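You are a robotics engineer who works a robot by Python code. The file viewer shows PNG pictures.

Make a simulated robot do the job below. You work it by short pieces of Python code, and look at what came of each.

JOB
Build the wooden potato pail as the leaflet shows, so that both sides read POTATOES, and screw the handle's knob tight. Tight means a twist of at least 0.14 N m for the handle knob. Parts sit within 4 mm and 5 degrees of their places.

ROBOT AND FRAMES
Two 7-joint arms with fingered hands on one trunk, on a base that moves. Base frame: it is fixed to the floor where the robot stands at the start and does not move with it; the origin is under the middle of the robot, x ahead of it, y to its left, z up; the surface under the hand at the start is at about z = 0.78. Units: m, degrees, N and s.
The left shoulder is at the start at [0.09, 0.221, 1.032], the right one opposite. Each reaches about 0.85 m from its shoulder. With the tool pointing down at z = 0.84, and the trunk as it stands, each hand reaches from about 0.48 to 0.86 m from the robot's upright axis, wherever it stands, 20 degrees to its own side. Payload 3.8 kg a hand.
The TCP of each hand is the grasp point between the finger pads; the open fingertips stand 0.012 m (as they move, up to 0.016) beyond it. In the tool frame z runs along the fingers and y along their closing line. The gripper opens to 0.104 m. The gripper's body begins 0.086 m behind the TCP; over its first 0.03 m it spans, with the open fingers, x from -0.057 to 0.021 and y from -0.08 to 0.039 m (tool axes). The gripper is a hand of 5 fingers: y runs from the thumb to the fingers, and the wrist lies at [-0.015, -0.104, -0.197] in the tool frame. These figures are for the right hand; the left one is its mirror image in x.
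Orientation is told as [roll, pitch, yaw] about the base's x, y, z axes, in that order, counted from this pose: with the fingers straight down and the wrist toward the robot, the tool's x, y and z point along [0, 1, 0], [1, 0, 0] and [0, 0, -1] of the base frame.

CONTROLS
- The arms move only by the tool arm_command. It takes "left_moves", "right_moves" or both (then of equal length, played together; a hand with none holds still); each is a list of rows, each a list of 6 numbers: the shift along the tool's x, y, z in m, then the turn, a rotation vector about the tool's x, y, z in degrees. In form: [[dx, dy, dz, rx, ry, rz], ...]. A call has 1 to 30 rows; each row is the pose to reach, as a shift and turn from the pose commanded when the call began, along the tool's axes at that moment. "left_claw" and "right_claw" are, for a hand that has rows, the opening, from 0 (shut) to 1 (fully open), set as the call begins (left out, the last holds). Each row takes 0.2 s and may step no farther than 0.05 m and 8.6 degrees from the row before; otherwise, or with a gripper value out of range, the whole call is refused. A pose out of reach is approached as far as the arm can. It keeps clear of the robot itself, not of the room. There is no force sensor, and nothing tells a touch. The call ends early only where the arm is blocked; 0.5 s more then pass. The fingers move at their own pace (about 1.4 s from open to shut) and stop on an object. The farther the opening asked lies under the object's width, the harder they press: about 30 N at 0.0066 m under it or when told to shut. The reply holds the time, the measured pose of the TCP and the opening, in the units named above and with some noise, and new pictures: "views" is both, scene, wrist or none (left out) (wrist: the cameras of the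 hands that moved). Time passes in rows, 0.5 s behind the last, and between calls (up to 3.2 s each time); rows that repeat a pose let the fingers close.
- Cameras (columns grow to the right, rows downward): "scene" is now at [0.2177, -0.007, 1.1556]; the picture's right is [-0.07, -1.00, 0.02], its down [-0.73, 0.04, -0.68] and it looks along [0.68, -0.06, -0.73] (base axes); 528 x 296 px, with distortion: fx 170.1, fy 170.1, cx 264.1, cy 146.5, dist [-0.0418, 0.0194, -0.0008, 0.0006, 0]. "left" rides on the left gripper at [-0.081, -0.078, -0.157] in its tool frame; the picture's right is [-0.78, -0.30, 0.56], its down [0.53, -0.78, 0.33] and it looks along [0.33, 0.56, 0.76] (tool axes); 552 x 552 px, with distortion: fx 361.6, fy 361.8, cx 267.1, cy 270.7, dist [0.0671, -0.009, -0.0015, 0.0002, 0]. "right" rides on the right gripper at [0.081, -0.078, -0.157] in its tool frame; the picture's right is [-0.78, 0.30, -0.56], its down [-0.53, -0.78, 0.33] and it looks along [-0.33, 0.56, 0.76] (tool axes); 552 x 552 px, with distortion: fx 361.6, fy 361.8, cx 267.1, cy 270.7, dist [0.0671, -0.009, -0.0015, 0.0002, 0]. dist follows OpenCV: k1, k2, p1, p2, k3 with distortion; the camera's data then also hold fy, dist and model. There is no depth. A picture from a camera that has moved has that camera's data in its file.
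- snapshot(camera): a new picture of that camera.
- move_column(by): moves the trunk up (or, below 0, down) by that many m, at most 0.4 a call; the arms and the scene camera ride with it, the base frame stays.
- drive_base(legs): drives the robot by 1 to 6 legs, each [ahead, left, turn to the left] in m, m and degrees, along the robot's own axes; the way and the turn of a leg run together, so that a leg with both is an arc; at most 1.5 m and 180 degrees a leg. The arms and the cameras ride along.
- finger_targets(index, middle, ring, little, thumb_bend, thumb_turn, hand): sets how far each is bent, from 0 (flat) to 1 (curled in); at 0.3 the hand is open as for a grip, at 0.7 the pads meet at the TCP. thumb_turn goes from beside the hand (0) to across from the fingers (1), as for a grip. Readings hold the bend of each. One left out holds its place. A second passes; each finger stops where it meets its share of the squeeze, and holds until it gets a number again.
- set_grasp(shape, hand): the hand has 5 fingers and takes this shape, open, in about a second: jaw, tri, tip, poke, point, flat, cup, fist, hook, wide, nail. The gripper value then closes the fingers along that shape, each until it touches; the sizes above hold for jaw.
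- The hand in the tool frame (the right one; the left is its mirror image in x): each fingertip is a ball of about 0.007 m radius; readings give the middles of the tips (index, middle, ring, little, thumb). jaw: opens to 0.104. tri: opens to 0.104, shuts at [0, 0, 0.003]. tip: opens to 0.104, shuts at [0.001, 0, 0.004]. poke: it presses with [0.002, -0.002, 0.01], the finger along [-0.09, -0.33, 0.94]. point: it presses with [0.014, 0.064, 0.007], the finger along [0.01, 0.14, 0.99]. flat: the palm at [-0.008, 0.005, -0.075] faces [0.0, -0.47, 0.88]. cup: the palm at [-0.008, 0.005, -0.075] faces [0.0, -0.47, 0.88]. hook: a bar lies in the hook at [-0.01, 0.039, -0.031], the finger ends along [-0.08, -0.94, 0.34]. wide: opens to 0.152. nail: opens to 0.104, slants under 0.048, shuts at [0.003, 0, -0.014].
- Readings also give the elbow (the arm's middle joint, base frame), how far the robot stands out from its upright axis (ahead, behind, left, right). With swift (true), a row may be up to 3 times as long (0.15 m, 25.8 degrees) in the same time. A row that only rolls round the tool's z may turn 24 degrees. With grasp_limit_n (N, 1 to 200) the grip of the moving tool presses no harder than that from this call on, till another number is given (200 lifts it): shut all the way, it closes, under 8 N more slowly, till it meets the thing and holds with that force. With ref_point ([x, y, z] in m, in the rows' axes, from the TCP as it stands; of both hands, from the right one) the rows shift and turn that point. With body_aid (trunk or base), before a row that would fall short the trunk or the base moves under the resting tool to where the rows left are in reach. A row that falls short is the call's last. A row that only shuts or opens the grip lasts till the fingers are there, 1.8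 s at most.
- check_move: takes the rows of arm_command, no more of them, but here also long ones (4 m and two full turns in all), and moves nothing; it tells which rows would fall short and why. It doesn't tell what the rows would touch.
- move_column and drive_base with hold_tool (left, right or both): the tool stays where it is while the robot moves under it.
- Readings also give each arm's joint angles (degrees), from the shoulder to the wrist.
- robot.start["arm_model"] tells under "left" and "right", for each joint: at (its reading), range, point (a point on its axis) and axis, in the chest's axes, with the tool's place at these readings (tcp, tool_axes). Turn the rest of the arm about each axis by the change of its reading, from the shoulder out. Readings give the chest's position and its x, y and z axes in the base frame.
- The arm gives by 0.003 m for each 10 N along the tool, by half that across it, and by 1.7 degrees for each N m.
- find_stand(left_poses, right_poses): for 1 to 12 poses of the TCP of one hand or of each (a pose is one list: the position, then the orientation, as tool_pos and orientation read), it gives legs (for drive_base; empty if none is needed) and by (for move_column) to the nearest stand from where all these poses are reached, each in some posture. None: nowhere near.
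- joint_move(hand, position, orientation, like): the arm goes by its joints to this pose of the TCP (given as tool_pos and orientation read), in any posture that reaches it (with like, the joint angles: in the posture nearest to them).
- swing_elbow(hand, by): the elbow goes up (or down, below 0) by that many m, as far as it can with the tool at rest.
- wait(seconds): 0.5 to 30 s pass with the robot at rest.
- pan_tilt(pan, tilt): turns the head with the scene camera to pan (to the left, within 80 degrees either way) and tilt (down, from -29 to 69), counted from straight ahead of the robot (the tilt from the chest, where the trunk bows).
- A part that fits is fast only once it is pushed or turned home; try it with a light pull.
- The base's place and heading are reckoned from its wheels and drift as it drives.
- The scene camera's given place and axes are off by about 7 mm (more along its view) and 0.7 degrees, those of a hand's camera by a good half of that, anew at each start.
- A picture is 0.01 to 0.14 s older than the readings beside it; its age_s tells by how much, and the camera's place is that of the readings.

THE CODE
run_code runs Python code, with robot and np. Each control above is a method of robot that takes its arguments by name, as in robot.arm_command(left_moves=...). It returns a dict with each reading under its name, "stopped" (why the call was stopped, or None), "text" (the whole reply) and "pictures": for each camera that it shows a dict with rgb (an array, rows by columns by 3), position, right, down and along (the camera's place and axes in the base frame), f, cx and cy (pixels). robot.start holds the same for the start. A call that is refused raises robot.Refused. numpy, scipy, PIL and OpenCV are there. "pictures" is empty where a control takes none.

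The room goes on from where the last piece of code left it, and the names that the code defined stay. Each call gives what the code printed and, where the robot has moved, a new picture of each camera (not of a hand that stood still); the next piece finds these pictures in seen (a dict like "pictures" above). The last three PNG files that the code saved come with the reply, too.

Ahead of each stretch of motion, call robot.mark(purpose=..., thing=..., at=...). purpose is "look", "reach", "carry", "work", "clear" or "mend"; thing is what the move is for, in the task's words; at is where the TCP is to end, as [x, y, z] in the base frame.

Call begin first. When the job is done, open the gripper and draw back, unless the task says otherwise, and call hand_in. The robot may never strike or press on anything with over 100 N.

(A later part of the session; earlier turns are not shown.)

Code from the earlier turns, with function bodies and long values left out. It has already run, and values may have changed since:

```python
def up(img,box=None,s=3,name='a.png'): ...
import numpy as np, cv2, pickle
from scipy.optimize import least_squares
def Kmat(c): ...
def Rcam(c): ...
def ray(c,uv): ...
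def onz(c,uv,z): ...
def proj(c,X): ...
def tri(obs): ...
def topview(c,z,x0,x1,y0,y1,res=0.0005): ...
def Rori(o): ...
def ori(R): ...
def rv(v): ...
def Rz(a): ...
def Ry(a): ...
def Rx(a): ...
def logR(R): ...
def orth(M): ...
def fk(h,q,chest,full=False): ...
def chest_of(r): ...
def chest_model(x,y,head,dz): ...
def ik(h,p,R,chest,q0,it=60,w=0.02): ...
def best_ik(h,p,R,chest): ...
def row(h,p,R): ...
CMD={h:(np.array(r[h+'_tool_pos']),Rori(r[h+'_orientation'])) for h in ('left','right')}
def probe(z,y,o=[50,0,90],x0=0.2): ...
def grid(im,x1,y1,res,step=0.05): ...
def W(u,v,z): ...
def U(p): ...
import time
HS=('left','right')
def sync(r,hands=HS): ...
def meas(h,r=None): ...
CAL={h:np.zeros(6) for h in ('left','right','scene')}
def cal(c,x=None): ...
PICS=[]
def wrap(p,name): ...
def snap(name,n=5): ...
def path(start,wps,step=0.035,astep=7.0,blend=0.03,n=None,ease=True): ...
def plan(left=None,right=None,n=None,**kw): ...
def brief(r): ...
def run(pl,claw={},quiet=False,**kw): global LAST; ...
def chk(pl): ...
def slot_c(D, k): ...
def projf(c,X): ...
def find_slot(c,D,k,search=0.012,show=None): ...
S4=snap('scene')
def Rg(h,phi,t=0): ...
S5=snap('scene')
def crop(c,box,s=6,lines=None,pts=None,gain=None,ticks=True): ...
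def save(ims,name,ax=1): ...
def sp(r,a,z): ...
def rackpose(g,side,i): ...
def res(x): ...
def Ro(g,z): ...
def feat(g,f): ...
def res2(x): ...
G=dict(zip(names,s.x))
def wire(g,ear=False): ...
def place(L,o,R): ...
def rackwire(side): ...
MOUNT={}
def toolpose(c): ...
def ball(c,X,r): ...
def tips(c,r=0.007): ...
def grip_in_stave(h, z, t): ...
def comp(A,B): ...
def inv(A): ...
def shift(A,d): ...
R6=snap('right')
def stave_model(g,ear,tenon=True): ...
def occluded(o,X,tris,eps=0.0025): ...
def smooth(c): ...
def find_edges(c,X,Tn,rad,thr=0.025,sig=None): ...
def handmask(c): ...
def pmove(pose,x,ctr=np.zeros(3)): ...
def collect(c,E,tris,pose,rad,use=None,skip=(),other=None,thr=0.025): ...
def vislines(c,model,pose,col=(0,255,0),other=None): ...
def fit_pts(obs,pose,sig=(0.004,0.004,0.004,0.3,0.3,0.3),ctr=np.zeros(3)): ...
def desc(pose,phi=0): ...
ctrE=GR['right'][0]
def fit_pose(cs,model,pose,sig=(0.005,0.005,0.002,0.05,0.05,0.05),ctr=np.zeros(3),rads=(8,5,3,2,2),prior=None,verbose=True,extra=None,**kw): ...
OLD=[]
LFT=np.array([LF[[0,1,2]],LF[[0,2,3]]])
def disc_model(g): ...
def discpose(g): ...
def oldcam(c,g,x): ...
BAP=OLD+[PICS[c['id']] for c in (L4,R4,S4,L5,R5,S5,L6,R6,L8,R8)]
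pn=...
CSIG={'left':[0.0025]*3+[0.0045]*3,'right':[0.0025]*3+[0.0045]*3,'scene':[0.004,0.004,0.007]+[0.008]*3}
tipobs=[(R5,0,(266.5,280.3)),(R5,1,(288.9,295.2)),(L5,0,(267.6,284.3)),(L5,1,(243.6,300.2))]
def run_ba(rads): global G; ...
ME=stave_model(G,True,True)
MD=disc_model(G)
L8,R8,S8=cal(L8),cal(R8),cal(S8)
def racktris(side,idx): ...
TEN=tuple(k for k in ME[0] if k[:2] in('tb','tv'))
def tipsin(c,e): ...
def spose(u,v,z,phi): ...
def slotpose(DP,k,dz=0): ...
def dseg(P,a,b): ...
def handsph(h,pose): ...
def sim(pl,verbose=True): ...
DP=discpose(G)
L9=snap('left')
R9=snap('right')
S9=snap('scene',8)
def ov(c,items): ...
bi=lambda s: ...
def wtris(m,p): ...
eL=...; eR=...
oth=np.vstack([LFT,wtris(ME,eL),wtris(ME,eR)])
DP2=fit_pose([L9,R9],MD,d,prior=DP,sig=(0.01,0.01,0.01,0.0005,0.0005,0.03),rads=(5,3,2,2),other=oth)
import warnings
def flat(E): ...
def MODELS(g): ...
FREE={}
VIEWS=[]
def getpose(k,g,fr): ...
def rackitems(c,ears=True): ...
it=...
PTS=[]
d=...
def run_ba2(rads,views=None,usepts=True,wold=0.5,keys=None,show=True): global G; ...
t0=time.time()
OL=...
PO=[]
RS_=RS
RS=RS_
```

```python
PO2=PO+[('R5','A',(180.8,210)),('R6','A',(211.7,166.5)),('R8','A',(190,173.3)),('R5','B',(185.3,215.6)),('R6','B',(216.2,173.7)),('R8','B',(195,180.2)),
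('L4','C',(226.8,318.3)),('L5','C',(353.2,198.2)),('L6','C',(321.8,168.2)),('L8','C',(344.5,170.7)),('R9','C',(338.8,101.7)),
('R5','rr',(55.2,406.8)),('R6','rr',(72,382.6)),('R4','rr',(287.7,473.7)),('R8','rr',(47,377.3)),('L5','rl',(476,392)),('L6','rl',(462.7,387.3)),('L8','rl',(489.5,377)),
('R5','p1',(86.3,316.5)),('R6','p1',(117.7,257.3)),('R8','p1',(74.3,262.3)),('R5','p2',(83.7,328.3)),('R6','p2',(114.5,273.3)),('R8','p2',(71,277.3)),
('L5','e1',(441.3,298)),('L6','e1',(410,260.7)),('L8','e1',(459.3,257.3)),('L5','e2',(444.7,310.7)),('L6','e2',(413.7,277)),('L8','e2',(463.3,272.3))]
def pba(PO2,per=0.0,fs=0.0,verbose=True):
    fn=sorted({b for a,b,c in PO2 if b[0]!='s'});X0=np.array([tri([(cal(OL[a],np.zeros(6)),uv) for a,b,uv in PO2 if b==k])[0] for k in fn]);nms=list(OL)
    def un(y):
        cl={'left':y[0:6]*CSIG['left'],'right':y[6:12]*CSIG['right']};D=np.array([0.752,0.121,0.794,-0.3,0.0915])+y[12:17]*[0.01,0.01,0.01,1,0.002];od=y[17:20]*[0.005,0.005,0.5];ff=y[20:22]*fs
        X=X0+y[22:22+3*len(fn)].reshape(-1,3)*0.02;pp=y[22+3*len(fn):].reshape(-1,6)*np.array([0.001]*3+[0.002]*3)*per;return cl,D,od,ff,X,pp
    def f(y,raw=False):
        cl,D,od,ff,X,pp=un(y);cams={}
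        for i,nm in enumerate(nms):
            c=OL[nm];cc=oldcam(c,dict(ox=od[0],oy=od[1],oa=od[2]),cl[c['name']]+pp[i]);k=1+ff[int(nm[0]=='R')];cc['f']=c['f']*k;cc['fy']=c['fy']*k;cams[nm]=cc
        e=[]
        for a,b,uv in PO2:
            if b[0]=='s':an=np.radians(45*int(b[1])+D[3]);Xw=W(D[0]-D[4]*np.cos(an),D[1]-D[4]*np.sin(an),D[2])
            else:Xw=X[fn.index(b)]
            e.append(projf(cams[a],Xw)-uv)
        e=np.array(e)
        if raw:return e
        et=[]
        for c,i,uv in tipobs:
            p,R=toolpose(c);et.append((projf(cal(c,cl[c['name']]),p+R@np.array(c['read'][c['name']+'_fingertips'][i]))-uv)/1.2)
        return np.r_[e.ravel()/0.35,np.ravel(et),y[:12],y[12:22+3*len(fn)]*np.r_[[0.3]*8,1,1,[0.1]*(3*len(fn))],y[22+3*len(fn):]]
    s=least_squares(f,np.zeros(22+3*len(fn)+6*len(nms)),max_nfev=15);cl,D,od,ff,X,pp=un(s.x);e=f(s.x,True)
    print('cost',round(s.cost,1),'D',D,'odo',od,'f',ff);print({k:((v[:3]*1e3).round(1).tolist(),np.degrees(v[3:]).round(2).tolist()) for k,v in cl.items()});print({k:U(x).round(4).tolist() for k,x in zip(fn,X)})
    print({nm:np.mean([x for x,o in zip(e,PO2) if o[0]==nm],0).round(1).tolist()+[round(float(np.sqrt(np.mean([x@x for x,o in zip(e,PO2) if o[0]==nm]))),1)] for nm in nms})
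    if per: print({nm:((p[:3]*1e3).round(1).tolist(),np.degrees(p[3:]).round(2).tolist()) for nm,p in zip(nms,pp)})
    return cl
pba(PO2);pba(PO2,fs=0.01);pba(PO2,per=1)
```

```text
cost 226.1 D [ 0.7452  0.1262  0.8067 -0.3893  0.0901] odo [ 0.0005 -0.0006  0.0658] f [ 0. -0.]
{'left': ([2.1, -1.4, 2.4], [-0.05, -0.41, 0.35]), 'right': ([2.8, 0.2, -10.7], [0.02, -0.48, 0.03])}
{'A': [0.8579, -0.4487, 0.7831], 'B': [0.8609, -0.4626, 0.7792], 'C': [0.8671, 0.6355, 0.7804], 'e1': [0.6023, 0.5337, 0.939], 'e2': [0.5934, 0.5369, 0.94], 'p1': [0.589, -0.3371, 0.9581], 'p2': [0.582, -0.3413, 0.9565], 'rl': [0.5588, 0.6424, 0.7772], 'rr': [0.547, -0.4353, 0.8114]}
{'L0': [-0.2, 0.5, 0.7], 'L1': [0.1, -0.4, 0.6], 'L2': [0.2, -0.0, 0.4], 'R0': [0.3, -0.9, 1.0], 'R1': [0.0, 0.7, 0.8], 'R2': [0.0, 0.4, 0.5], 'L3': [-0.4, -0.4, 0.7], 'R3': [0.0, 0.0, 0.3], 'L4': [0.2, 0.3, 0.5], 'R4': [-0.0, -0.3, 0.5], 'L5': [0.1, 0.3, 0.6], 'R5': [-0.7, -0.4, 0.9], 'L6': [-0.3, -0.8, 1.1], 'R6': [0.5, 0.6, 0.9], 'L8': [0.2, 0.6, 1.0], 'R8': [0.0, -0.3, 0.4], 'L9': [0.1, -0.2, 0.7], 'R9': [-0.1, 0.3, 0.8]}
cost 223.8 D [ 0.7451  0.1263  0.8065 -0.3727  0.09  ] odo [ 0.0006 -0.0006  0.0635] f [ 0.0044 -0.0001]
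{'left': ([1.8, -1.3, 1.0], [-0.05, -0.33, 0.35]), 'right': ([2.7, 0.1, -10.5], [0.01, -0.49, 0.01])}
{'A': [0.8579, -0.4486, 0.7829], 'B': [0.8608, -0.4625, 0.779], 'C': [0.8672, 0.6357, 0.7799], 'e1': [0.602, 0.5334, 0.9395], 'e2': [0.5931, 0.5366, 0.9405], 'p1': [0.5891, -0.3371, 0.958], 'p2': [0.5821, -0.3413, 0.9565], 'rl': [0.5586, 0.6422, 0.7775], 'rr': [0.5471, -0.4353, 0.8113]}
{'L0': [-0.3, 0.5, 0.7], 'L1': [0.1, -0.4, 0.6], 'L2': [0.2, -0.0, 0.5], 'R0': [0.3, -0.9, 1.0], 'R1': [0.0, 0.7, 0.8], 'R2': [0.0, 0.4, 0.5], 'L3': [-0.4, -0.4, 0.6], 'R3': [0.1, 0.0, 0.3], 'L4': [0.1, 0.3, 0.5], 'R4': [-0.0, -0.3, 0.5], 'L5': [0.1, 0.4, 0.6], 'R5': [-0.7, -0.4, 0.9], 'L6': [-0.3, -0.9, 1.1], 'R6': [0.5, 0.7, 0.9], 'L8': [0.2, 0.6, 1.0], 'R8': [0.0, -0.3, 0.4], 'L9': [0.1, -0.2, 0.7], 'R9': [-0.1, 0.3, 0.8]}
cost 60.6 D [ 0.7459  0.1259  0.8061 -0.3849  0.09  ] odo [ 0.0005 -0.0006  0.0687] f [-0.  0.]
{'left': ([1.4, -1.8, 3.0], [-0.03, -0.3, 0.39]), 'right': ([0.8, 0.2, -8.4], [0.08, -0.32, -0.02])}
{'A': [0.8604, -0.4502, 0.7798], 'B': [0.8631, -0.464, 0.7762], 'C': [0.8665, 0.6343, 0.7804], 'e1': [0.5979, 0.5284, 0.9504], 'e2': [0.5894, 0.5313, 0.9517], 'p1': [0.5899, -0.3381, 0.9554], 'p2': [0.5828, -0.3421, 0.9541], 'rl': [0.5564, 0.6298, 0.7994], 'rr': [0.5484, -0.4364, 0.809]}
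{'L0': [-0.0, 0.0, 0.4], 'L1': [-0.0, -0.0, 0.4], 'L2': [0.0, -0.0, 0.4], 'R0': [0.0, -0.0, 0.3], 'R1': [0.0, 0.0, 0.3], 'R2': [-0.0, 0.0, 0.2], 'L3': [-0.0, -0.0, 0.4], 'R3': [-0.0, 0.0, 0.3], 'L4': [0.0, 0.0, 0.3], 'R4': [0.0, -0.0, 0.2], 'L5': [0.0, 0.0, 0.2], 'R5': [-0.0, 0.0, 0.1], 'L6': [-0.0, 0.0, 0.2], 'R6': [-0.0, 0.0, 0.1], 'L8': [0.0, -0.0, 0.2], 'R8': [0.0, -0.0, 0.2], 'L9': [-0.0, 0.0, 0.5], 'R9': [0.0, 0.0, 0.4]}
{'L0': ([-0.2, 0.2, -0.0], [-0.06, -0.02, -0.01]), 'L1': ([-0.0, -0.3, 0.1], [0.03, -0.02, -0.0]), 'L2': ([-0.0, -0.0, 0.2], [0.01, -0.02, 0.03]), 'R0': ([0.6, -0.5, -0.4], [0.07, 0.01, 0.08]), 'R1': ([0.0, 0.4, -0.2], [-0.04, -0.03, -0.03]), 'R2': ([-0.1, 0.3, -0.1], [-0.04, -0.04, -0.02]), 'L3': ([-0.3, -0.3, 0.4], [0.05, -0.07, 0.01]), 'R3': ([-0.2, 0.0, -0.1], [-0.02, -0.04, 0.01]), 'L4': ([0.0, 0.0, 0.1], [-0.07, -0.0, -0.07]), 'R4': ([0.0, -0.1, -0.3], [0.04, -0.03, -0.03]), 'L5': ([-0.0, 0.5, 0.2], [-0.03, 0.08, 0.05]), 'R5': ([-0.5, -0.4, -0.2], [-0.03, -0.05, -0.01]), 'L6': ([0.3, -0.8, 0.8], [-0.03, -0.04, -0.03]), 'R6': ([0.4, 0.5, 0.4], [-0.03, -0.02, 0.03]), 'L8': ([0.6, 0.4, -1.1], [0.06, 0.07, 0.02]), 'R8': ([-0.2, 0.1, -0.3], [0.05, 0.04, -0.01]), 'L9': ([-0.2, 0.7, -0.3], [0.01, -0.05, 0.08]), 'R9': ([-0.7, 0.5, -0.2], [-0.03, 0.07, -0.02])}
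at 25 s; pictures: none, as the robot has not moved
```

```python
cl=pba.__call__(PO2,per=1) if False else None
CAL['left']=np.r_[np.array([1.4,-1.8,3.0])*1e-3,np.radians([-0.03,-0.3,0.39])];CAL['right']=np.r_[np.array([0.8,0.2,-8.4])*1e-3,np.radians([0.08,-0.32,-0.02])]
CSIG={'left':[0.002,0.002,0.005]+[0.0045]*3,'right':[0.002,0.002,0.005]+[0.0045]*3,'scene':[0.004,0.004,0.008]+[0.008]*3}
RS=0.090;G.update(RS=0.090,dz=0.806,du=0.746,dvv=0.126,Ro=0.0948,z0=0.805)
PSIG=np.array([0.0006]*3+[0.0012]*3)
def cal(c,x=None):
    x=(CAL[c['name']]+c['raw'].get('pp',0)) if x is None else x
    Rc=Rcam(c['raw']);d=dict(c)
    d['position']=np.array(c['raw']['position'])+Rc@x[:3];Rn=Rc@rv(x[3:])
    d['right'],d['down'],d['along']=Rn.T
    return d
def toolpose(c):
    h=c['name'];Rc=Rcam(c['raw']);pp=c['raw'].get('pp',np.zeros(6));Rm,pm=MOUNT[h];R=Rc@rv(pp[3:])@Rm.T;return np.array(c['raw']['position'])+Rc@pp[:3]-R@pm,R
def ba(rads,views,keys=(),free=None,cams=True,wold=0.5,show=True,fsig={},extra=None,pts=(),prior={}):
    global G
    ks=list(keys);nk=len(ks)
    for rad in rads:
        M=MODELS(G);offs={m:flat(M[m][0]) for m in M};data=[]
        for vi,(c,items) in enumerate(views):
            c['raw'].setdefault('pp',np.zeros(6))
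            cc=oldcam(c,G,None);cc['sm']=smooth(c);cc['mask']=c['mask']=handmask(cal(c));sc=c['name']=='scene'
            wt={k:wtris(M[m],getpose(k,G,FREE)) for m,k,_ in items if M[m][1] is not None}
            for m,k,skip in items:
                if skip=='occ':continue
                po=getpose(k,G,FREE);d=po[0]-cc['position']
                if d@cc['along']/np.linalg.norm(d)<0.45: continue
                oth=np.vstack([LFT]+[wt[j] for j in wt if j!=k and np.linalg.norm(getpose(j,G,FREE)[0]-po[0])<0.3])
                X,q,n,w,ids=collect(cc,M[m][0],M[m][1],po,max(1.5,rad*0.7) if sc else min(rad,2.5) if m=='D' else rad,other=oth,skip=tuple(skip)+(('ho','hi','ro','ri','b+','b-','t+','t-')+TEN if sc else ()),use=['rim'] if sc and m=='D' else None)
                if len(X)>4:data.append((vi,k,m,q,n,w*(wold if (c.get('old') or sc or 'id' not in c) else 1),np.array([offs[m][a]+b for a,b in ids])))
        fk_=free if free is not None else list(FREE);nv=len(views);nc=18 if cams else 0
        sg=np.r_[[pn[k][0] for k in ks],np.r_[CSIG['left'],CSIG['right'],CSIG['scene']][:nc],np.concatenate([[]]+[fsig.get(k,[0.01]*3+[0.15]*3 if k[0]!='D' else [0.01,0.01,0.0005,0.0005,0.0005,0.1]) for k in fk_])];ng=len(sg)
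        x0=np.r_[[G[k] for k in ks],np.r_[CAL['left'],CAL['right'],CAL['scene']][:nc],np.zeros(6*len(fk_))]
        def unpack(y):
            x=x0+y[:ng]*sg;g=dict(G);g.update(zip(ks,x));fr=dict(FREE)
            for i,k in enumerate(fk_):fr[k]=pmove(FREE[k],x[nk+nc+6*i:nk+nc+6+6*i])
            return g,{'left':x[nk:nk+6],'right':x[nk+6:nk+12],'scene':x[nk+12:nk+18]} if cams else CAL,fr,x,y[ng:].reshape(-1,6)*PSIG
        def f(y,raw=False):
            g,cl,fr,x,pp=unpack(y);Pm={m:np.vstack(list(v[0].values())) for m,v in (MODELS(g) if nk else M).items()}
            cm=[oldcam(c,g,cl[c['name']]+pp[i]) for i,(c,_) in enumerate(views)];out=[];own=[];pc={}
            for vi,k,m,q,n,w,ix in data:
                if k not in pc:pc[k]=getpose(k,g,fr)
                o,R=pc[k];d=((projf(cm[vi],Pm[m][ix]@R.T+o)-q)*n).sum(1)
                out.append(d if raw else 0.6*w*np.sign(d)*np.sqrt(np.log1p((d/max(0.5,rad/4))**2)));own.append(np.full(len(d),vi))
            if raw:return out
            for vi,k,X,uv in pts:
                o,R=getpose(k,g,fr);out.append((projf(cm[vi],o+R@X)-uv)/0.5);own.append([vi,vi])
            for i in range(nv):out.append(y[ng+6*i:ng+6*i+6]);own.append([i]*6)
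            n0=sum(map(len,out))
            if cams:
                for c,i,uv in tipobs:
                    c2=dict(c);c2['raw']={k:v for k,v in c['raw'].items() if k!='pp'};p,R=toolpose(c2);out.append((projf(cal(c,cl[c['name']]),p+R@np.array(c['read'][c['name']+'_fingertips'][i]))-uv)/1.2)
                out.append(x[nk:nk+18]/sg[nk:nk+18])
            if 'Ro' in ks:out.append([(g['Ro']-g['T']/2-RS)/0.001])
            out.append(y[:nk]*0.3)
            for i,k in enumerate(fk_):
                if k in prior:
                    pr,ps,ct=prior[k];o,R=fr[k];out.append(np.r_[pr[1].T@(o+R@ct-pr[0])-ct,logR(pr[1].T@R)]/ps)
                else: out.append(y[nk+nc+6*i:nk+nc+6*i+6])
            if extra:out.append(extra(g,fr))
            e=np.concatenate(out);f.own=np.r_[np.concatenate(own),np.full(len(e)-n0,-1)].astype(int);return e
        def jac(y):
            e=f(y);J=np.zeros((len(e),len(y)));h=1e-4
            for j in range(ng): z=y.copy();z[j]+=h;J[:,j]=(f(z)-e)/h
            m=f.own>=0
            for j in range(6): z=y.copy();z[ng+j::6]+=h;d=(f(z)-e)/h;J[np.where(m)[0],ng+6*f.own[m]+j]=d[m]
            return J
        y=np.r_[np.zeros(ng),np.concatenate([c['raw']['pp']/PSIG for c,_ in views])];lam=1e-3;e=f(y)
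        for it in range(5):
            J=jac(y);H=J.T@J
            for tr in range(6):
                dy=-np.linalg.solve(H+lam*np.eye(len(y)),J.T@e);e2=f(y+dy)
                if e2@e2<e@e:y=y+dy;e=e2;lam/=5;break
                lam=lam*10+0.1
            if np.abs(dy).max()<0.01:break
        rw=f(y,True);G,cl,fr,x,pp=unpack(y);CAL.update(cl);FREE.update(fr)
        for i,(c,_) in enumerate(views):c['raw']['pp']=pp[i]
    sd=np.sqrt(np.diag(np.linalg.inv(H)))[:ng]*sg
    if show:
        if nk:print({k:round(float(G[k]),4) for k in ks})
        print([(c['name'][0],c.get('id','o'),round(float(np.median(np.abs(np.concatenate([[0]]+[d for d,t in zip(rw,data) if t[0]==i])))),2),round(float(np.abs(pp[i]/PSIG).max()),1)) for i,(c,_) in enumerate(views)])
        if cams:
            for i,nm in enumerate(('left','right','scene')):print(nm,(CAL[nm][:3]*1e3).round(1),np.degrees(CAL[nm][3:]).round(2),'sd',(sd[nk+6*i:nk+6*i+3]*1e3).round(1),np.degrees(sd[nk+6*i+3:nk+6*i+6]).round(2))
        for i,k in enumerate(fk_):
            s=sd[nk+nc+6*i:nk+nc+6+6*i];print(k,desc(FREE[k]),'sd',(s[:3]*1e3).round(1),np.degrees(s[3:]).round(1))
t0=time.time();ba([4,3,2,2],VIEWS,keys=list(pn));print(time.time()-t0)
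L9,R9,S9=cal(L9),cal(R9),cal(S9);M=MODELS(G);ME,MS,MD=M['E'],M['S'],M['D'];eR,eL=FREE['eR9'],FREE['eL9'];DP=discpose(G)
print(desc(eR,90),(tipsin(R9,eR)*1e3).round(1).tolist());print(desc(eL,-90),(tipsin(L9,eL)*1e3).round(1).tolist())
it=[(ME,eR),(ME,eL),(MD,DP)]
save(crop(R9,(0,50,420,370),3,ov(R9,it)),'a.png');save(crop(L9,(130,70,552,370),3,ov(L9,it)),'b.png')
```

```text
{'Ro': 0.0945, 'T': 0.0091, 'al': 22.3704, 'H': 0.1484, 'Hr': 0.1175, 'Wr': 0.0035, 'Hh': 0.1892, 'rh': 0.0072, 'k': 0.0459, 'uR': 0.576, 'vR': -0.1315, 'uL': 0.5793, 'vL': 0.3186, 'dv': 0.09, 'z0': 0.802, 'yR': -0.3431, 'yL': -0.351, 'sw': 0.028, 'st': 0.0058, 'RS': 0.0903, 'Rd': 0.1038, 'du': 0.7463, 'dvv': 0.1266, 'dz': 0.8037, 'dyaw': -0.3874, 'ox': -0.0, 'oy': -0.0001, 'oa': 0.0558, 'tw': 0.0276, 'tl': 0.0125, 'tt': 0.0049}
[('l', 'o', 0.21, 1.0), ('l', 'o', 0.24, 0.6), ('l', 'o', 0.24, 0.2), ('r', 'o', 0.17, 0.9), ('r', 'o', 0.18, 1.2), ('r', 'o', 0.2, 0.5), ('s', 'o', 0.2, 0.6), ('s', 'o', 0.25, 0.2), ('s', 'o', 0.22, 0.3), ('l', 'o', 0.22, 1.1), ('r', 'o', 0.19, 0.7), ('s', 'o', 0.23, 0.4), ('l', 0, 0.21, 0.7), ('r', 1, 0.16, 0.7), ('s', 2, 0.23, 0.2), ('l', 3, 0.26, 0.8), ('r', 4, 0.22, 0.5), ('s', 5, 0.23, 0.2), ('l', 6, 0.28, 0.9), ('r', 7, 0.25, 1.1), ('l', 10, 0.31, 0.8), ('r', 11, 0.21, 1.0), ('l', 13, 0.22, 1.2), ('r', 14, 0.18, 1.0), ('s', 15, 0.24, 0.2)]
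left [ 1.5 -1.7  2.9] [-0.08 -0.32  0.42] sd [0.5 0.4 0.7] [0.06 0.05 0.06]
right [ 1.2  0.9 -8.9] [ 0.09 -0.37  0.02] sd [0.5 0.4 0.7] [0.06 0.06 0.06]
scene [-3.  -0.1 -6. ] [-0.22  0.48 -0.13] sd [1.2 1.3 0.8] [0.11 0.09 0.06]
eR9 uvz [0.7496 0.0236 0.8384] rot(n,t,z) [-0.   1.9 91.1] sd [0.4 0.6 0.9] [0.1 0.1 0.2]
eL9 uvz [0.7076 0.247  0.8486] rot(n,t,z) [-14.6   8.  -96.9] sd [0.5 0.7 0.8] [0.1 0.1 0.2]
72.58926606178284
uvz [0.7496 0.0236 0.8384] rot(n,t,z) [-0.   1.9  1.1] [[9.1, 0.5, 191.9], [19.8, -12.4, 195.8], [1.4, -3.9, 194.4]]
uvz [0.7076 0.247  0.8486] rot(n,t,z) [-14.6   8.   -6.9] [[11.9, -2.5, 190.9], [18.7, 6.4, 199.1], [-0.2, 3.9, 198.9]]
at 25 s; pictures: a.png, b.png
```

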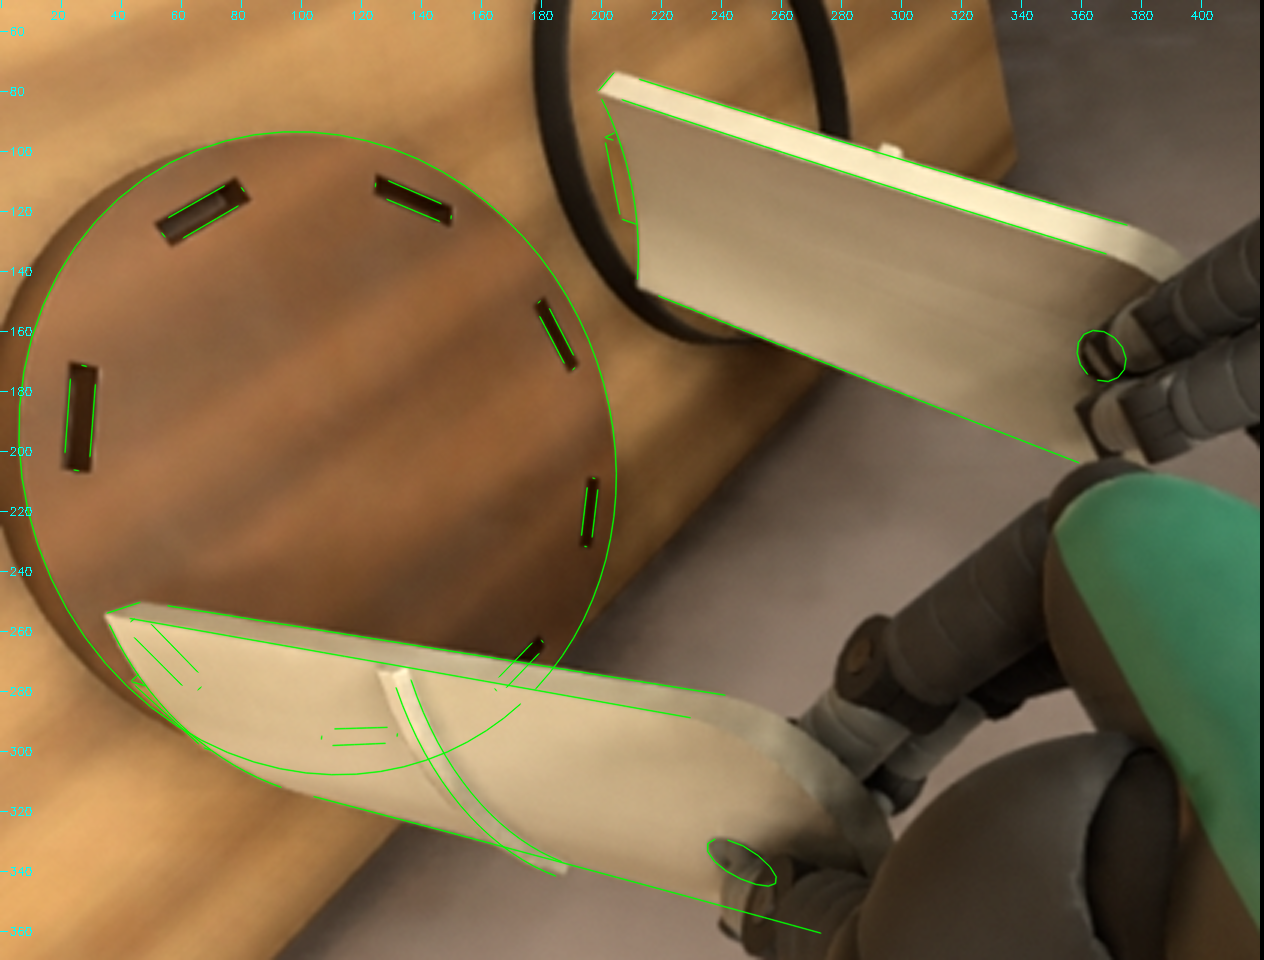

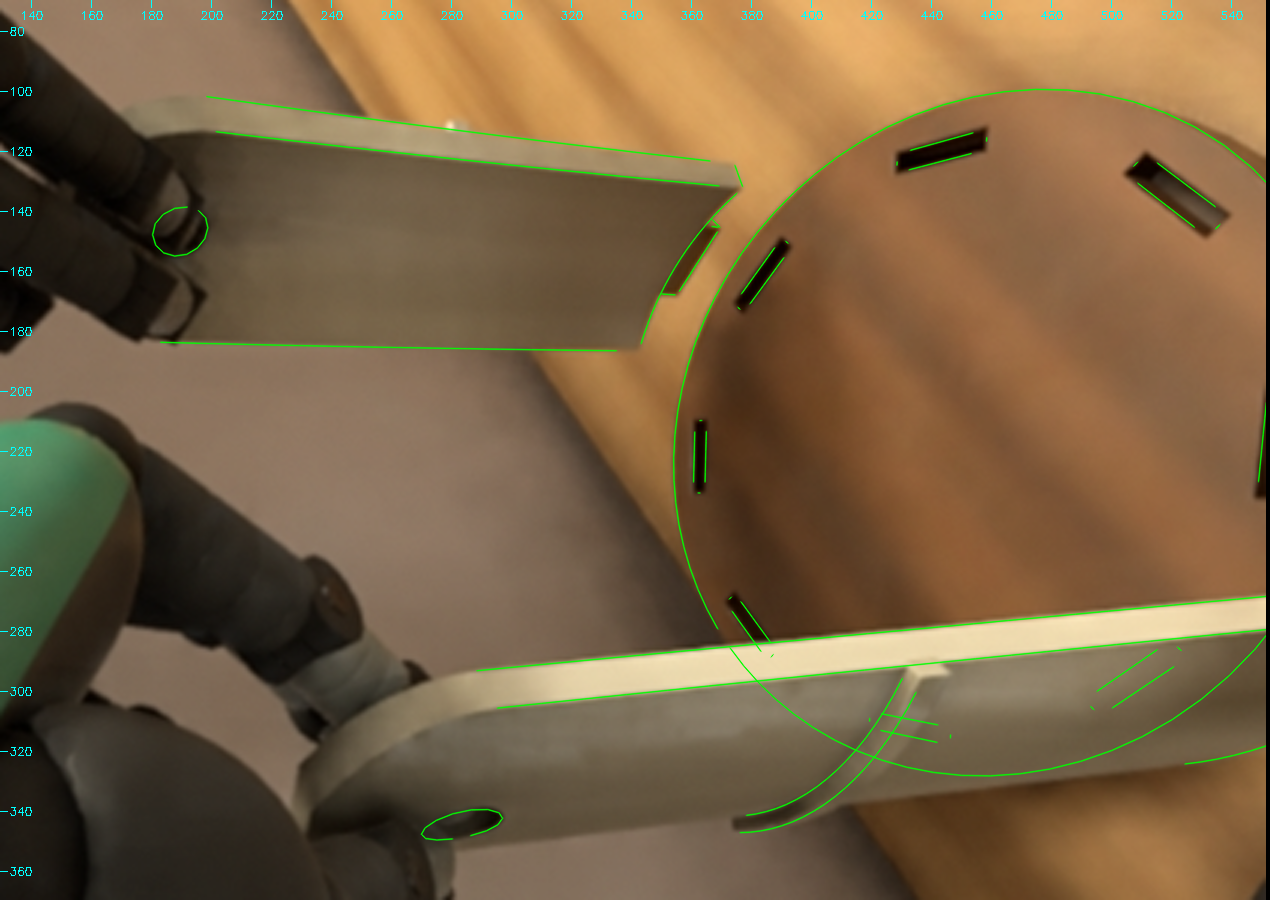

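```python
GRIP={'right':comp(inv(eR),toolpose(R9)),'left':comp(inv(eL),toolpose(L9))}
for h,c in (('left',L9),('right',R9)):
    p,R=toolpose(c);print(h,U(p-CMD[h][0])*1000,np.degrees(logR(R@CMD[h][1].T)))
FREE['D1']=DP
def goal(h,now,want):
    # commanded hand pose that takes the held part from 'now' to 'want'
    return comp(comp(want,inv(now)),CMD[h])
pl=plan(left=[goal('left',eL,slotpose(DP,6,0.021))],right=[goal('right',eR,slotpose(DP,2,0.021))],step=0.02,astep=4)
sim(pl)
robot.mark(purpose="carry",thing="the two ear staves",at=list(pl['left'][-1][0]))
r=run(pl)
for h in HS: print(r[h+'_bend'],np.array(r[h+'_fingertips'])[[0,1,4]].tolist())
def look3(): return snap('left'),snap('right'),snap('scene',6)
def relpose(k,DPk,slot):
    s=slotpose(DPk,slot);e=FREE[k];tip=e[0]+e[1]@[0,0,-G['tl']]
    print(k,'tip in slot frame mm',(s[1].T@(tip-s[0])*1e3).round(1),'shoulder',(s[1].T@(e[0]-s[0])*1e3).round(1),'rot',np.degrees(logR(s[1].T@e[1])).round(1))
def ears_measure(rads=(10,7,5,3,2,2)):
    global La,Ra,Sa,eR,eL,DP
    La,Ra,Sa=look3()
    FREE['eR']=comp(toolpose(Ra),inv(GRIP['right']));FREE['eL']=comp(toolpose(La),inv(GRIP['left']))
    it=[('D','D1',()),('E','eR',('hi',)),('E','eL',('hi',))]
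    pr={k:(FREE[k],np.array([0.003]*3+[0.15]*3),np.array([0.008,0,0.19])) for k in('eR','eL')};pr['D1']=(DP,np.array([0.001,0.001,0.0002,0.0003,0.0003,0.01]),np.zeros(3))
    ba(rads,[(c,it) for c in (La,Ra,Sa)],free=['D1','eR','eL'],cams=False,prior=pr)
    La,Ra,Sa=cal(La),cal(Ra),cal(Sa);eR,eL,DP=FREE['eR'],FREE['eL'],FREE['D1'];relpose('eR',DP,2);relpose('eL',DP,6)
    GRIP['right']=comp(inv(eR),toolpose(Ra));GRIP['left']=comp(inv(eL),toolpose(La))
    it=[(ME,eR),(ME,eL),(MD,DP)];save([crop(Ra,(0,70,420,370),3,ov(Ra,it)),crop(La,(132,50,552,370),3,ov(La,it))],'a.png',0)
ears_measure()
```

```text
left [-1.6408 -0.7544  1.3869] [-0.1703  0.0793  0.2856]
right [0.1358 0.5347 0.8535] [-0.0112  0.2274 -0.3797]
left 6 rows; ik err 0.0 q [ 67.  36. -61.  79.  76. -42. -67.] elbow [0.33 0.48 1.14] {'upper': (0.111, 1), 'fore': (0.07, 5), 'hand': (0.09, 5), 'wall': (0.091, 0)}
right 6 rows; ik err 0.0001 q [ 76.  18. -59.  58.  76. -65. -78.] elbow [ 0.38 -0.18  1.16] {'upper': (0.166, 5), 'fore': (0.137, 5), 'hand': (0.141, 5), 'wall': (0.095, 0)}
hand-hand 0.042
left uvz [0.7475 0.2119 1.0221] err mm [-0.4  1.5  2.3] deg [-0.1 -0.2  0.3] open 0.002 q [ 68.  37. -62.  79.  77. -41. -67.] elb [0.33 0.48 1.14]
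right uvz [0.7497 0.048  1.0206] err mm [0.6 0.6 1.5] deg [-0.   0.2 -0. ] open 0.0014 q [ 76.  17. -59.  57.  76. -65. -78.] elb [ 0.38 -0.18  1.16]
[0.71, 0.68, 1.0, 1.0, 0.7, 1.0] [[-0.0094, 0.0053, 0.0027], [0.0063, 0.0097, 0.0024], [0.0005, -0.0069, 0.003]]
[0.72, 0.7, 1.0, 1.0, 0.67, 1.0] [[0.0055, -0.0015, 0.001], [-0.0092, 0.0071, 0.0034], [0.0019, -0.0099, 0.002]]
[('l', 16, 0.18, 0.6), ('r', 17, 0.25, 1.2), ('s', 18, 0.52, 0.0)]
D1 uvz [0.7462 0.1262 0.8036] rot(n,t,z) [-0.  -0.  -0.4] sd [0.5 0.5 0.2] [0.  0.  0.1]
eR uvz [0.7461 0.035  0.8249] rot(n,t,z) [-0.1  0.2 90.2] sd [0.5 0.5 0.3] [0.1 0.1 0.2]
eL uvz [0.7541 0.2194 0.8241] rot(n,t,z) [  2.3   0.7 -88. ] sd [0.7 0.6 0.7] [0.2 0.2 0.6]
eR tip in slot frame mm [-0.9 -0.5  8.7] shoulder [-0.8 -0.5 21.2] rot [-0.1  0.2  0.6]
eL tip in slot frame mm [-3.1  7.8  8. ] shoulder [-3.   7.3 20.5] rot [2.3 0.7 2.4]
at 27 s; pictures: scene, right, left, a.png
```

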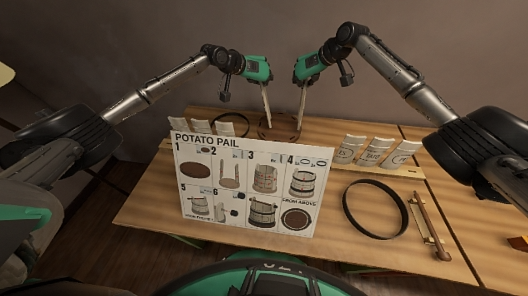

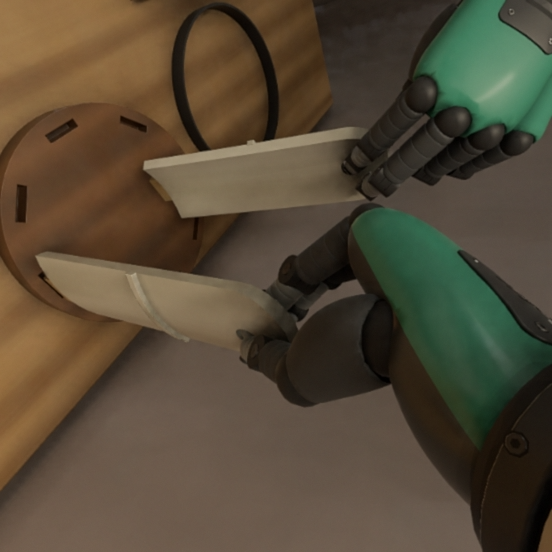

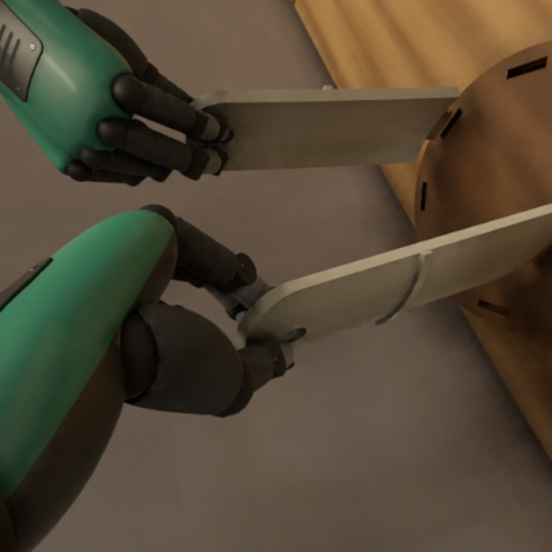

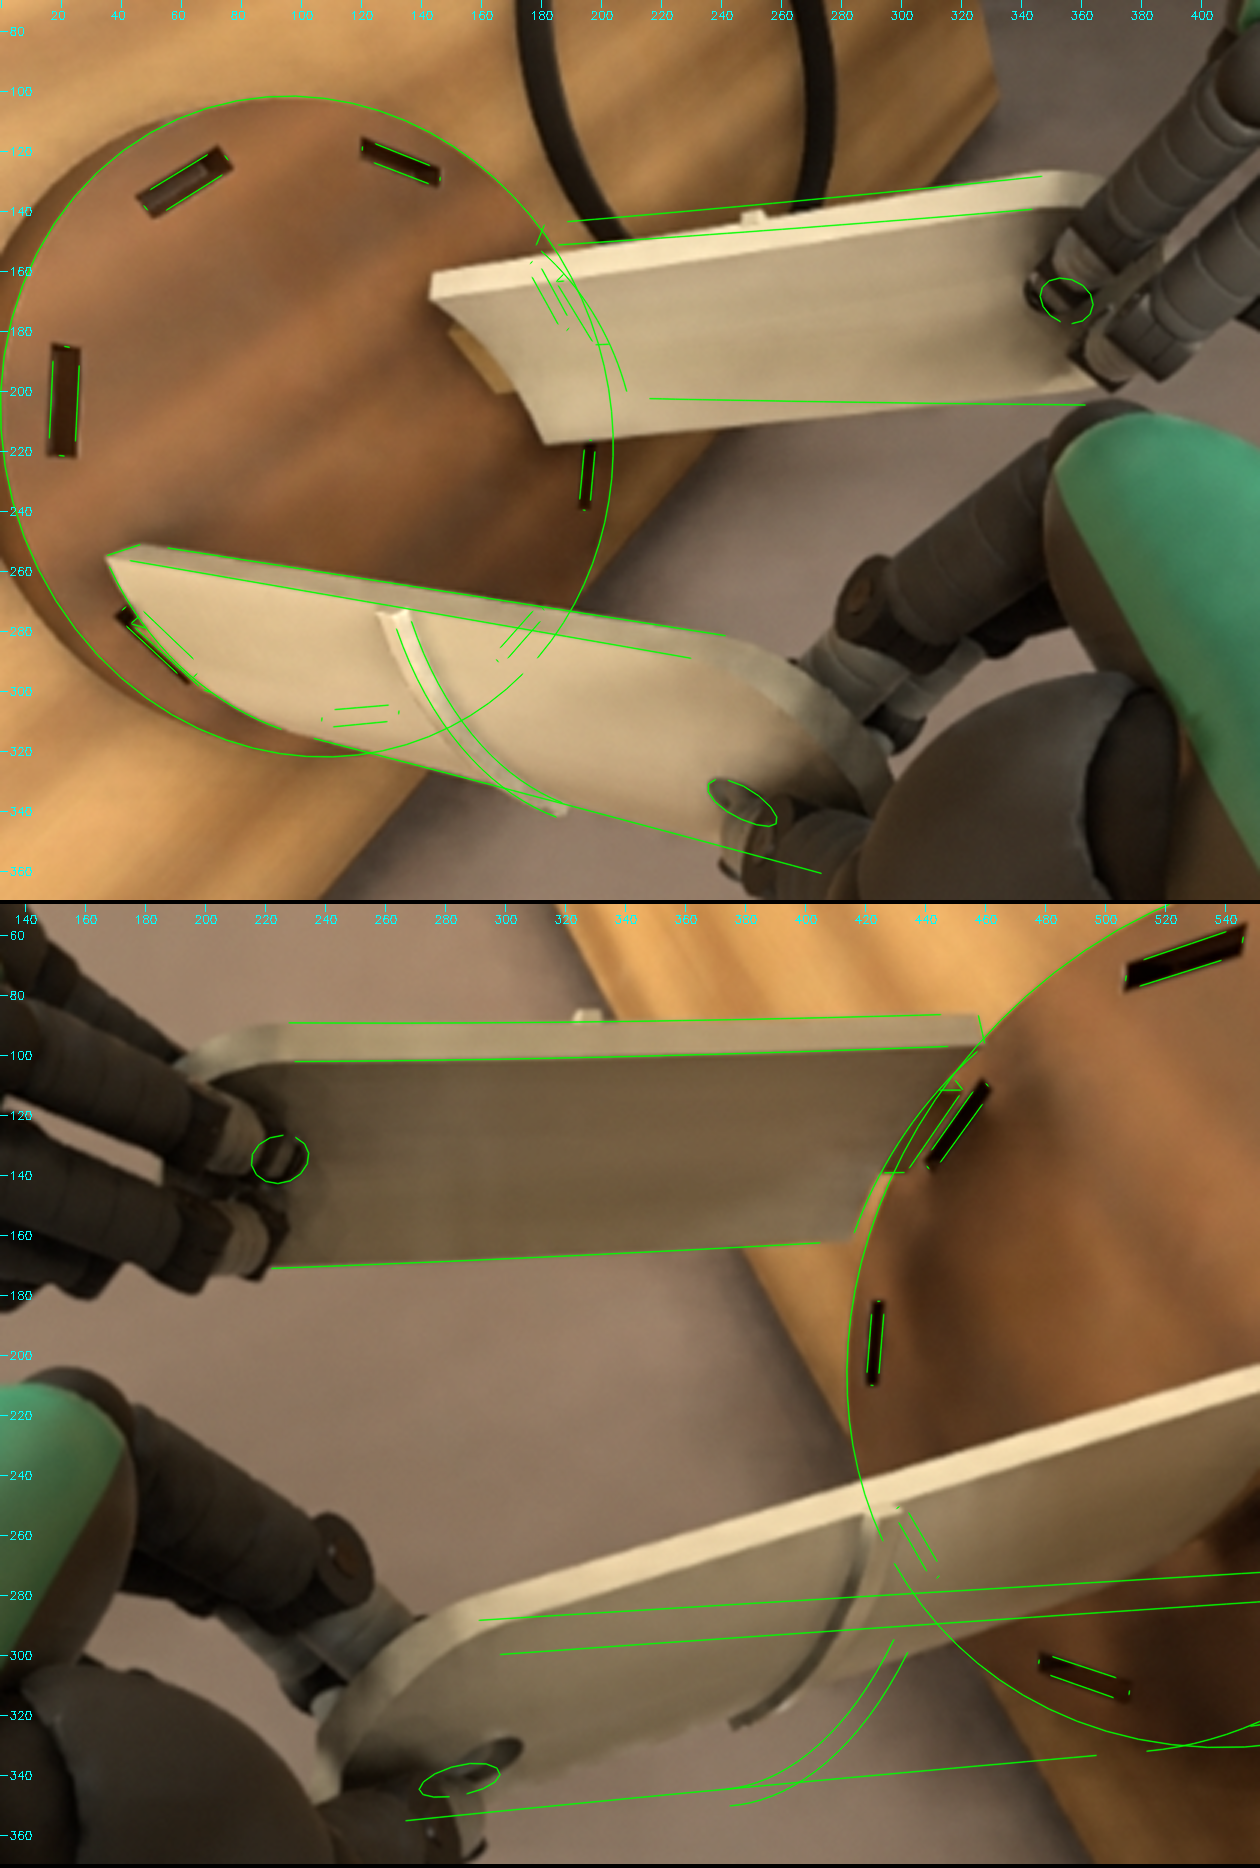

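```python
bi=lambda s:sp(G['Ro']-G['T'],s*G['al'],0)
ctrH=np.array([0.008,0,0.19])
FREE['eL']=fit_pts([(Ra,feat(G,'bo-'),(143.5,160.5)),(Ra,bi(-1),(142.5,169.5)),(Ra,bi(1),(181,217.5)),(La,feat(G,'ri-'),(421,253)),(La,feat(G,'ro+'),(375,324)),(La,feat(G,'ho+'),(293,336))],eL,ctr=ctrH)
def ears_refit(rads=(4,3,2,2)):
    global La,Ra,Sa,eR,eL,DP
    it=[('D','D1',()),('E','eR',('hi',)),('E','eL',('hi',))]
    pr={k:(FREE[k],np.array([0.003]*3+[0.15]*3),ctrH) for k in('eR','eL')};pr['D1']=(DP,np.array([0.001,0.001,0.0002,0.0003,0.0003,0.01]),np.zeros(3))
    ba(rads,[(c,it) for c in (La,Ra,Sa)],free=['D1','eR','eL'],cams=False,prior=pr)
    La,Ra,Sa=cal(La),cal(Ra),cal(Sa);eR,eL,DP=FREE['eR'],FREE['eL'],FREE['D1'];relpose('eR',DP,2);relpose('eL',DP,6)
    GRIP['right']=comp(inv(eR),toolpose(Ra));GRIP['left']=comp(inv(eL),toolpose(La))
    it=[(ME,eR),(ME,eL),(MD,DP)];save([crop(Ra,(0,90,420,350),3,ov(Ra,it)),crop(La,(132,70,552,350),3,ov(La,it))],'a.png',0)
ears_refit();print((tipsin(La,eL)*1e3).round(1).tolist())
g1=goal('right',eR,slotpose(DP,2,0.016));g2=goal('right',eR,slotpose(DP,2,0.006))
robot.mark(purpose="carry",thing="right ear stave",at=list(g2[0]))
r=run({'right':[g1,shift(g1,[0,0,-0.003]),shift(g1,[0,0,-0.0065]),g2]})
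ears_measure()
```

```text
pts res [ 1.8 -0.5  1.1 -0.9 -0.4  0.9 -1.5 -1.1  0.  -0.4  2.   0.3] [ 1.3 -1.8 -4.8] [ -3.7 -13.2   4.6]
[('l', 16, 0.24, 0.7), ('r', 17, 0.21, 1.1), ('s', 18, 0.46, 0.1)]
D1 uvz [0.7462 0.1261 0.8036] rot(n,t,z) [-0.  -0.  -0.4] sd [0.5 0.4 0.2] [0.  0.  0.1]
eR uvz [0.746  0.035  0.8249] rot(n,t,z) [-0.1  0.2 90.2] sd [0.4 0.5 0.3] [0.1 0.1 0.2]
eL uvz [0.7439 0.1753 0.8185] rot(n,t,z) [ -1.  -12.1 -82.4] sd [0.4 0.5 0.3] [0.1 0.1 0.2]
eR tip in slot frame mm [-0.8 -0.5  8.8] shoulder [-0.8 -0.5 21.3] rot [-0.1  0.2  0.5]
eL tip in slot frame mm [43.7 -2.5  2.7] shoulder [41.1 -2.6 14.9] rot [ -0.2 -12.1   7.9]
[[12.0, -1.7, 195.9], [18.6, 9.1, 206.1], [1.4, 6.0, 204.5]]
left uvz [0.7477 0.2118 1.0204] err mm [-0.2  1.4  0.6] deg [-0.1 -0.2  0.3] open 0.003 q [ 68.  37. -62.  79.  77. -41. -67.] elb [0.33 0.48 1.14]
right uvz [0.7498 0.0472 1.0031] err mm [ 0.6 -0.2 -0.7] deg [-0.2  0.2  0.1] open 0.0012 q [ 75.  17. -59.  56.  76. -64. -79.] elb [ 0.38 -0.18  1.16]
[('l', 19, 0.24, 0.9), ('r', 20, 0.17, 0.9), ('s', 21, 0.44, 0.1)]
D1 uvz [0.7464 0.1267 0.8035] rot(n,t,z) [-0.   0.  -0.3] sd [0.4 0.4 0.2] [0.  0.  0.1]
eR uvz [0.7463 0.0361 0.8076] rot(n,t,z) [ 0.2 -0.2 89.8] sd [0.4 0.5 0.3] [0.1 0.1 0.1]
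eL uvz [0.7458 0.1862 0.8229] rot(n,t,z) [ -1.  -9. -82.] sd [0.4 0.5 0.3] [0.1 0.1 0.2]
eR tip in slot frame mm [-0.2 -0.3 -8.5] shoulder [-0.3 -0.3  4. ] rot [ 0.2 -0.2  0.1]
eL tip in slot frame mm [32.9 -0.8  7. ] shoulder [30.9 -0.9 19.4] rot [-0.3 -9.1  8.2]
at 28 s; pictures: scene, right, a.png
```

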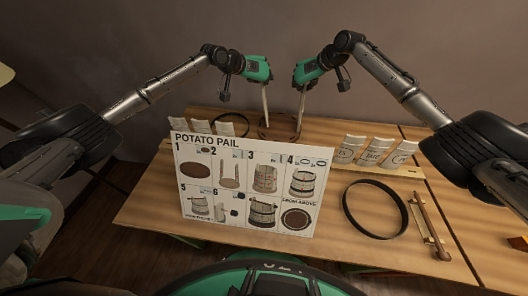

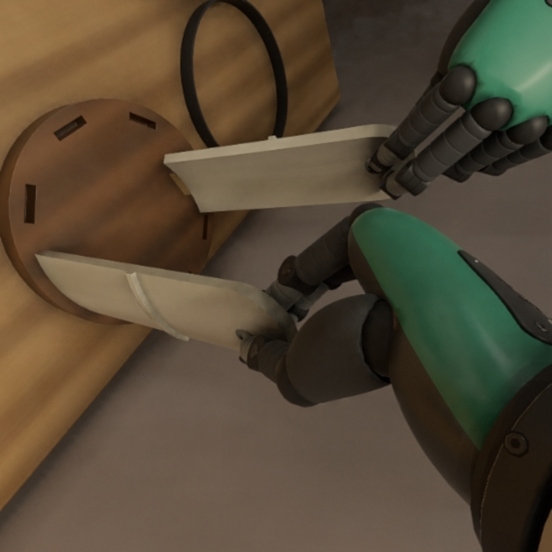

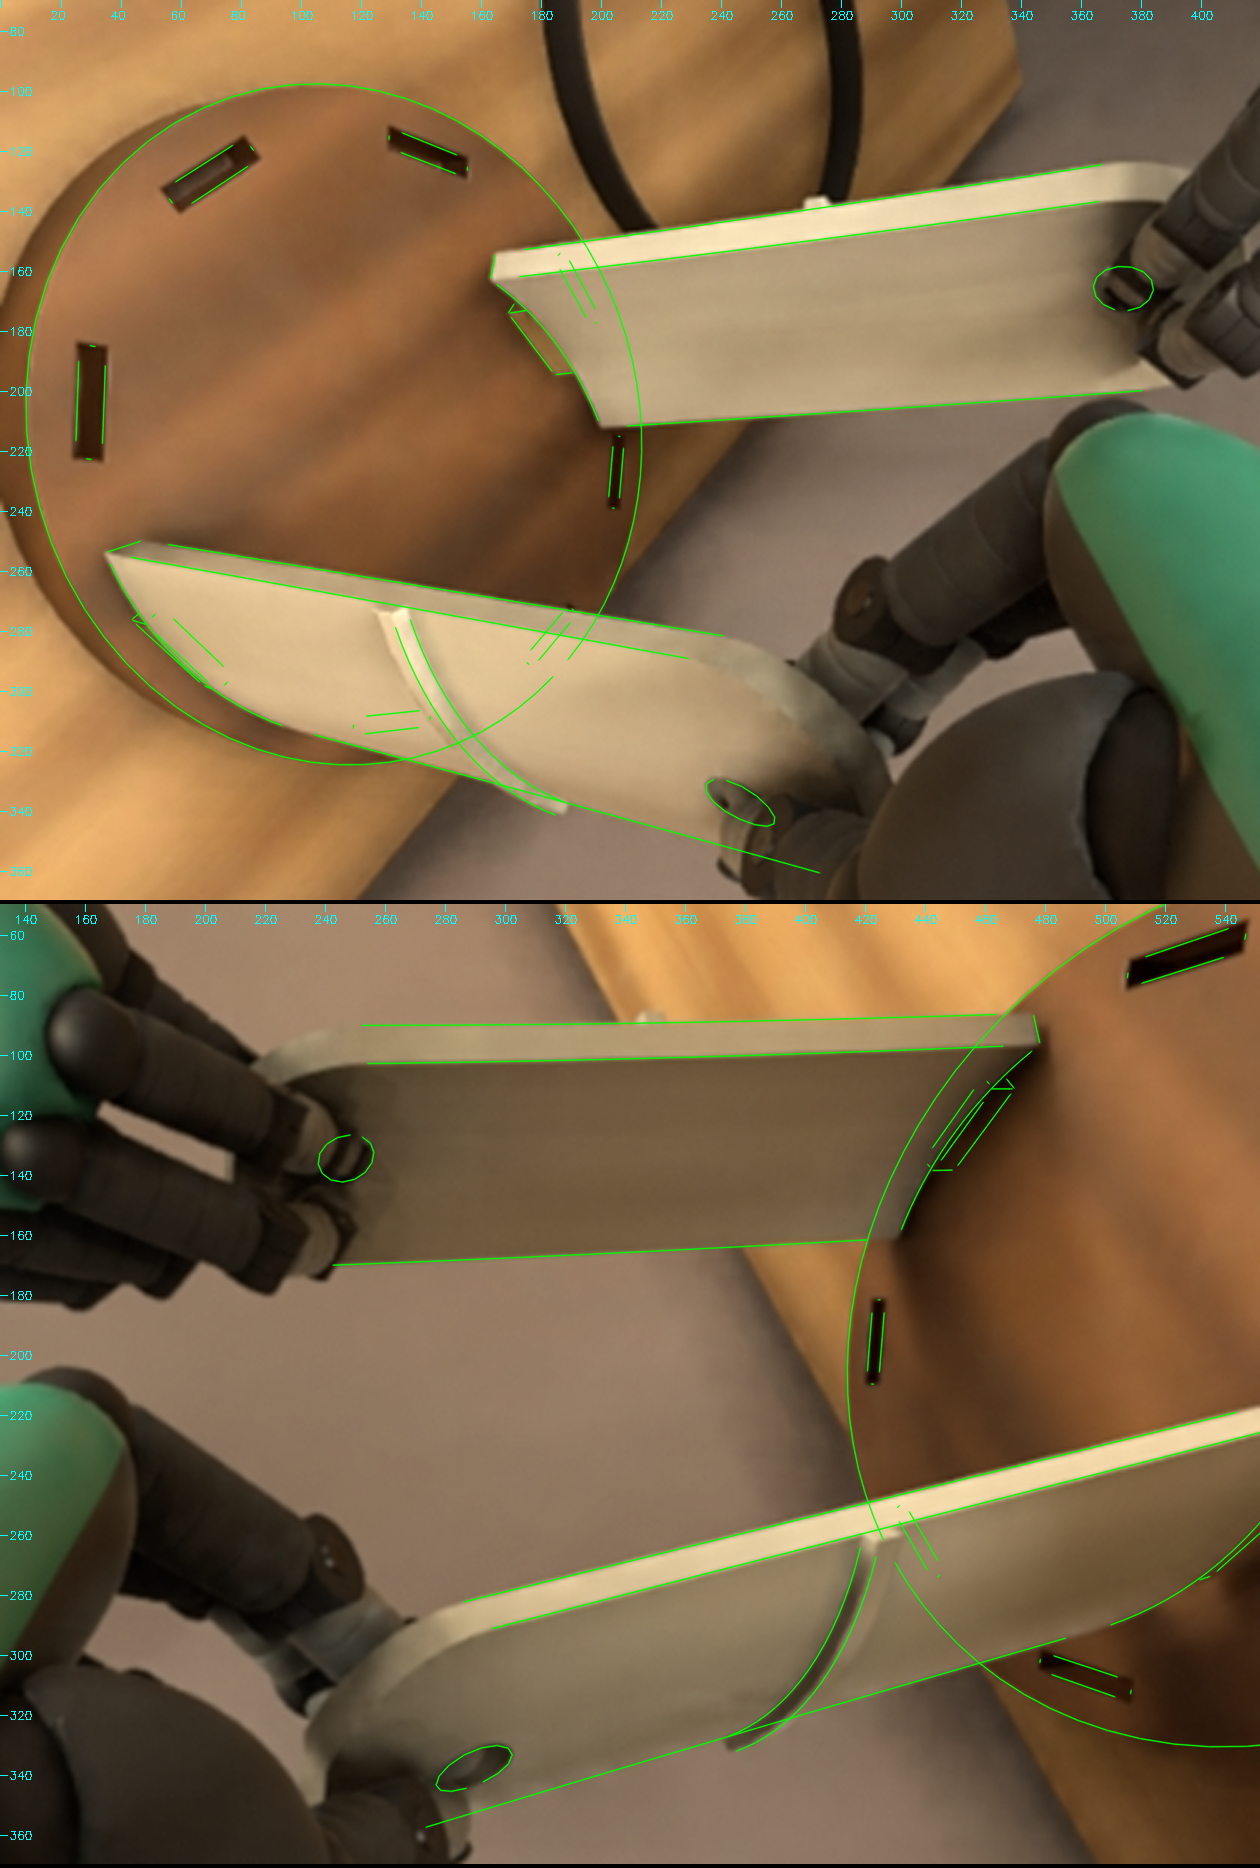

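```python
g=CMD['right']
robot.mark(purpose="work",thing="right ear stave: press home",at=list(g[0]+[0,0,-0.009]))
r=run({'right':[shift(g,[0,0,-d]) for d in (0.003,0.006,0.009,0.009)]})
for h in HS: print(r[h+'_bend'],np.array(r[h+'_fingertips'])[[0,1,4]].tolist())
ears_measure();print((tipsin(La,eL)*1e3).round(1).tolist(),(tipsin(Ra,eR)*1e3).round(1).tolist())
```

```text
left uvz [0.7482 0.2108 1.0221] err mm [0.3 0.5 2.3] deg [-0.1 -0.3  0.3] open 0.003 q [ 68.  37. -62.  79.  77. -41. -67.] elb [0.33 0.48 1.14]
right uvz [0.7503 0.0491 0.9986] err mm [1.2 1.7 3.8] deg [-0.1 -0.2  0.2] open 0.0012 q [ 74.  17. -59.  56.  76. -63. -79.] elb [ 0.37 -0.18  1.15]
[0.71, 0.68, 1.0, 1.0, 0.7, 1.0] [[-0.0073, 0.0052, 0.0027], [0.008, 0.0108, 0.0034], [0.0022, -0.0071, 0.0023]]
[0.72, 0.7, 1.0, 1.0, 0.67, 1.0] [[0.0076, -0.0008, 0.0011], [-0.0092, 0.0071, 0.0034], [0.0019, -0.0099, 0.002]]
[('l', 22, 0.25, 1.0), ('r', 23, 0.16, 1.3), ('s', 24, 0.48, 0.4)]
D1 uvz [0.7465 0.1262 0.8036] rot(n,t,z) [-0.   0.  -0.4] sd [0.4 0.4 0.2] [0.  0.  0.1]
eR uvz [0.7461 0.0358 0.8042] rot(n,t,z) [-0.1 -0.1 90.2] sd [0.4 0.5 0.3] [0.1 0.1 0.2]
eL uvz [0.7452 0.1857 0.8239] rot(n,t,z) [ -0.7  -9.  -82.1] sd [0.4 0.5 0.3] [0.1 0.1 0.2]
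eR tip in slot frame mm [ -0.1  -0.3 -11.9] shoulder [-0.1 -0.3  0.6] rot [-0.1 -0.1  0.6]
eL tip in slot frame mm [32.8 -1.7  8. ] shoulder [30.8 -1.8 20.3] rot [-0.1 -9.   8.3]
[[11.4, -1.9, 191.3], [18.6, 9.3, 200.8], [0.3, 5.1, 199.6]] [[10.2, 1.9, 190.6], [20.4, -12.9, 195.8], [2.1, -4.1, 194.3]]
at 29 s; pictures: scene, right, a.png
```

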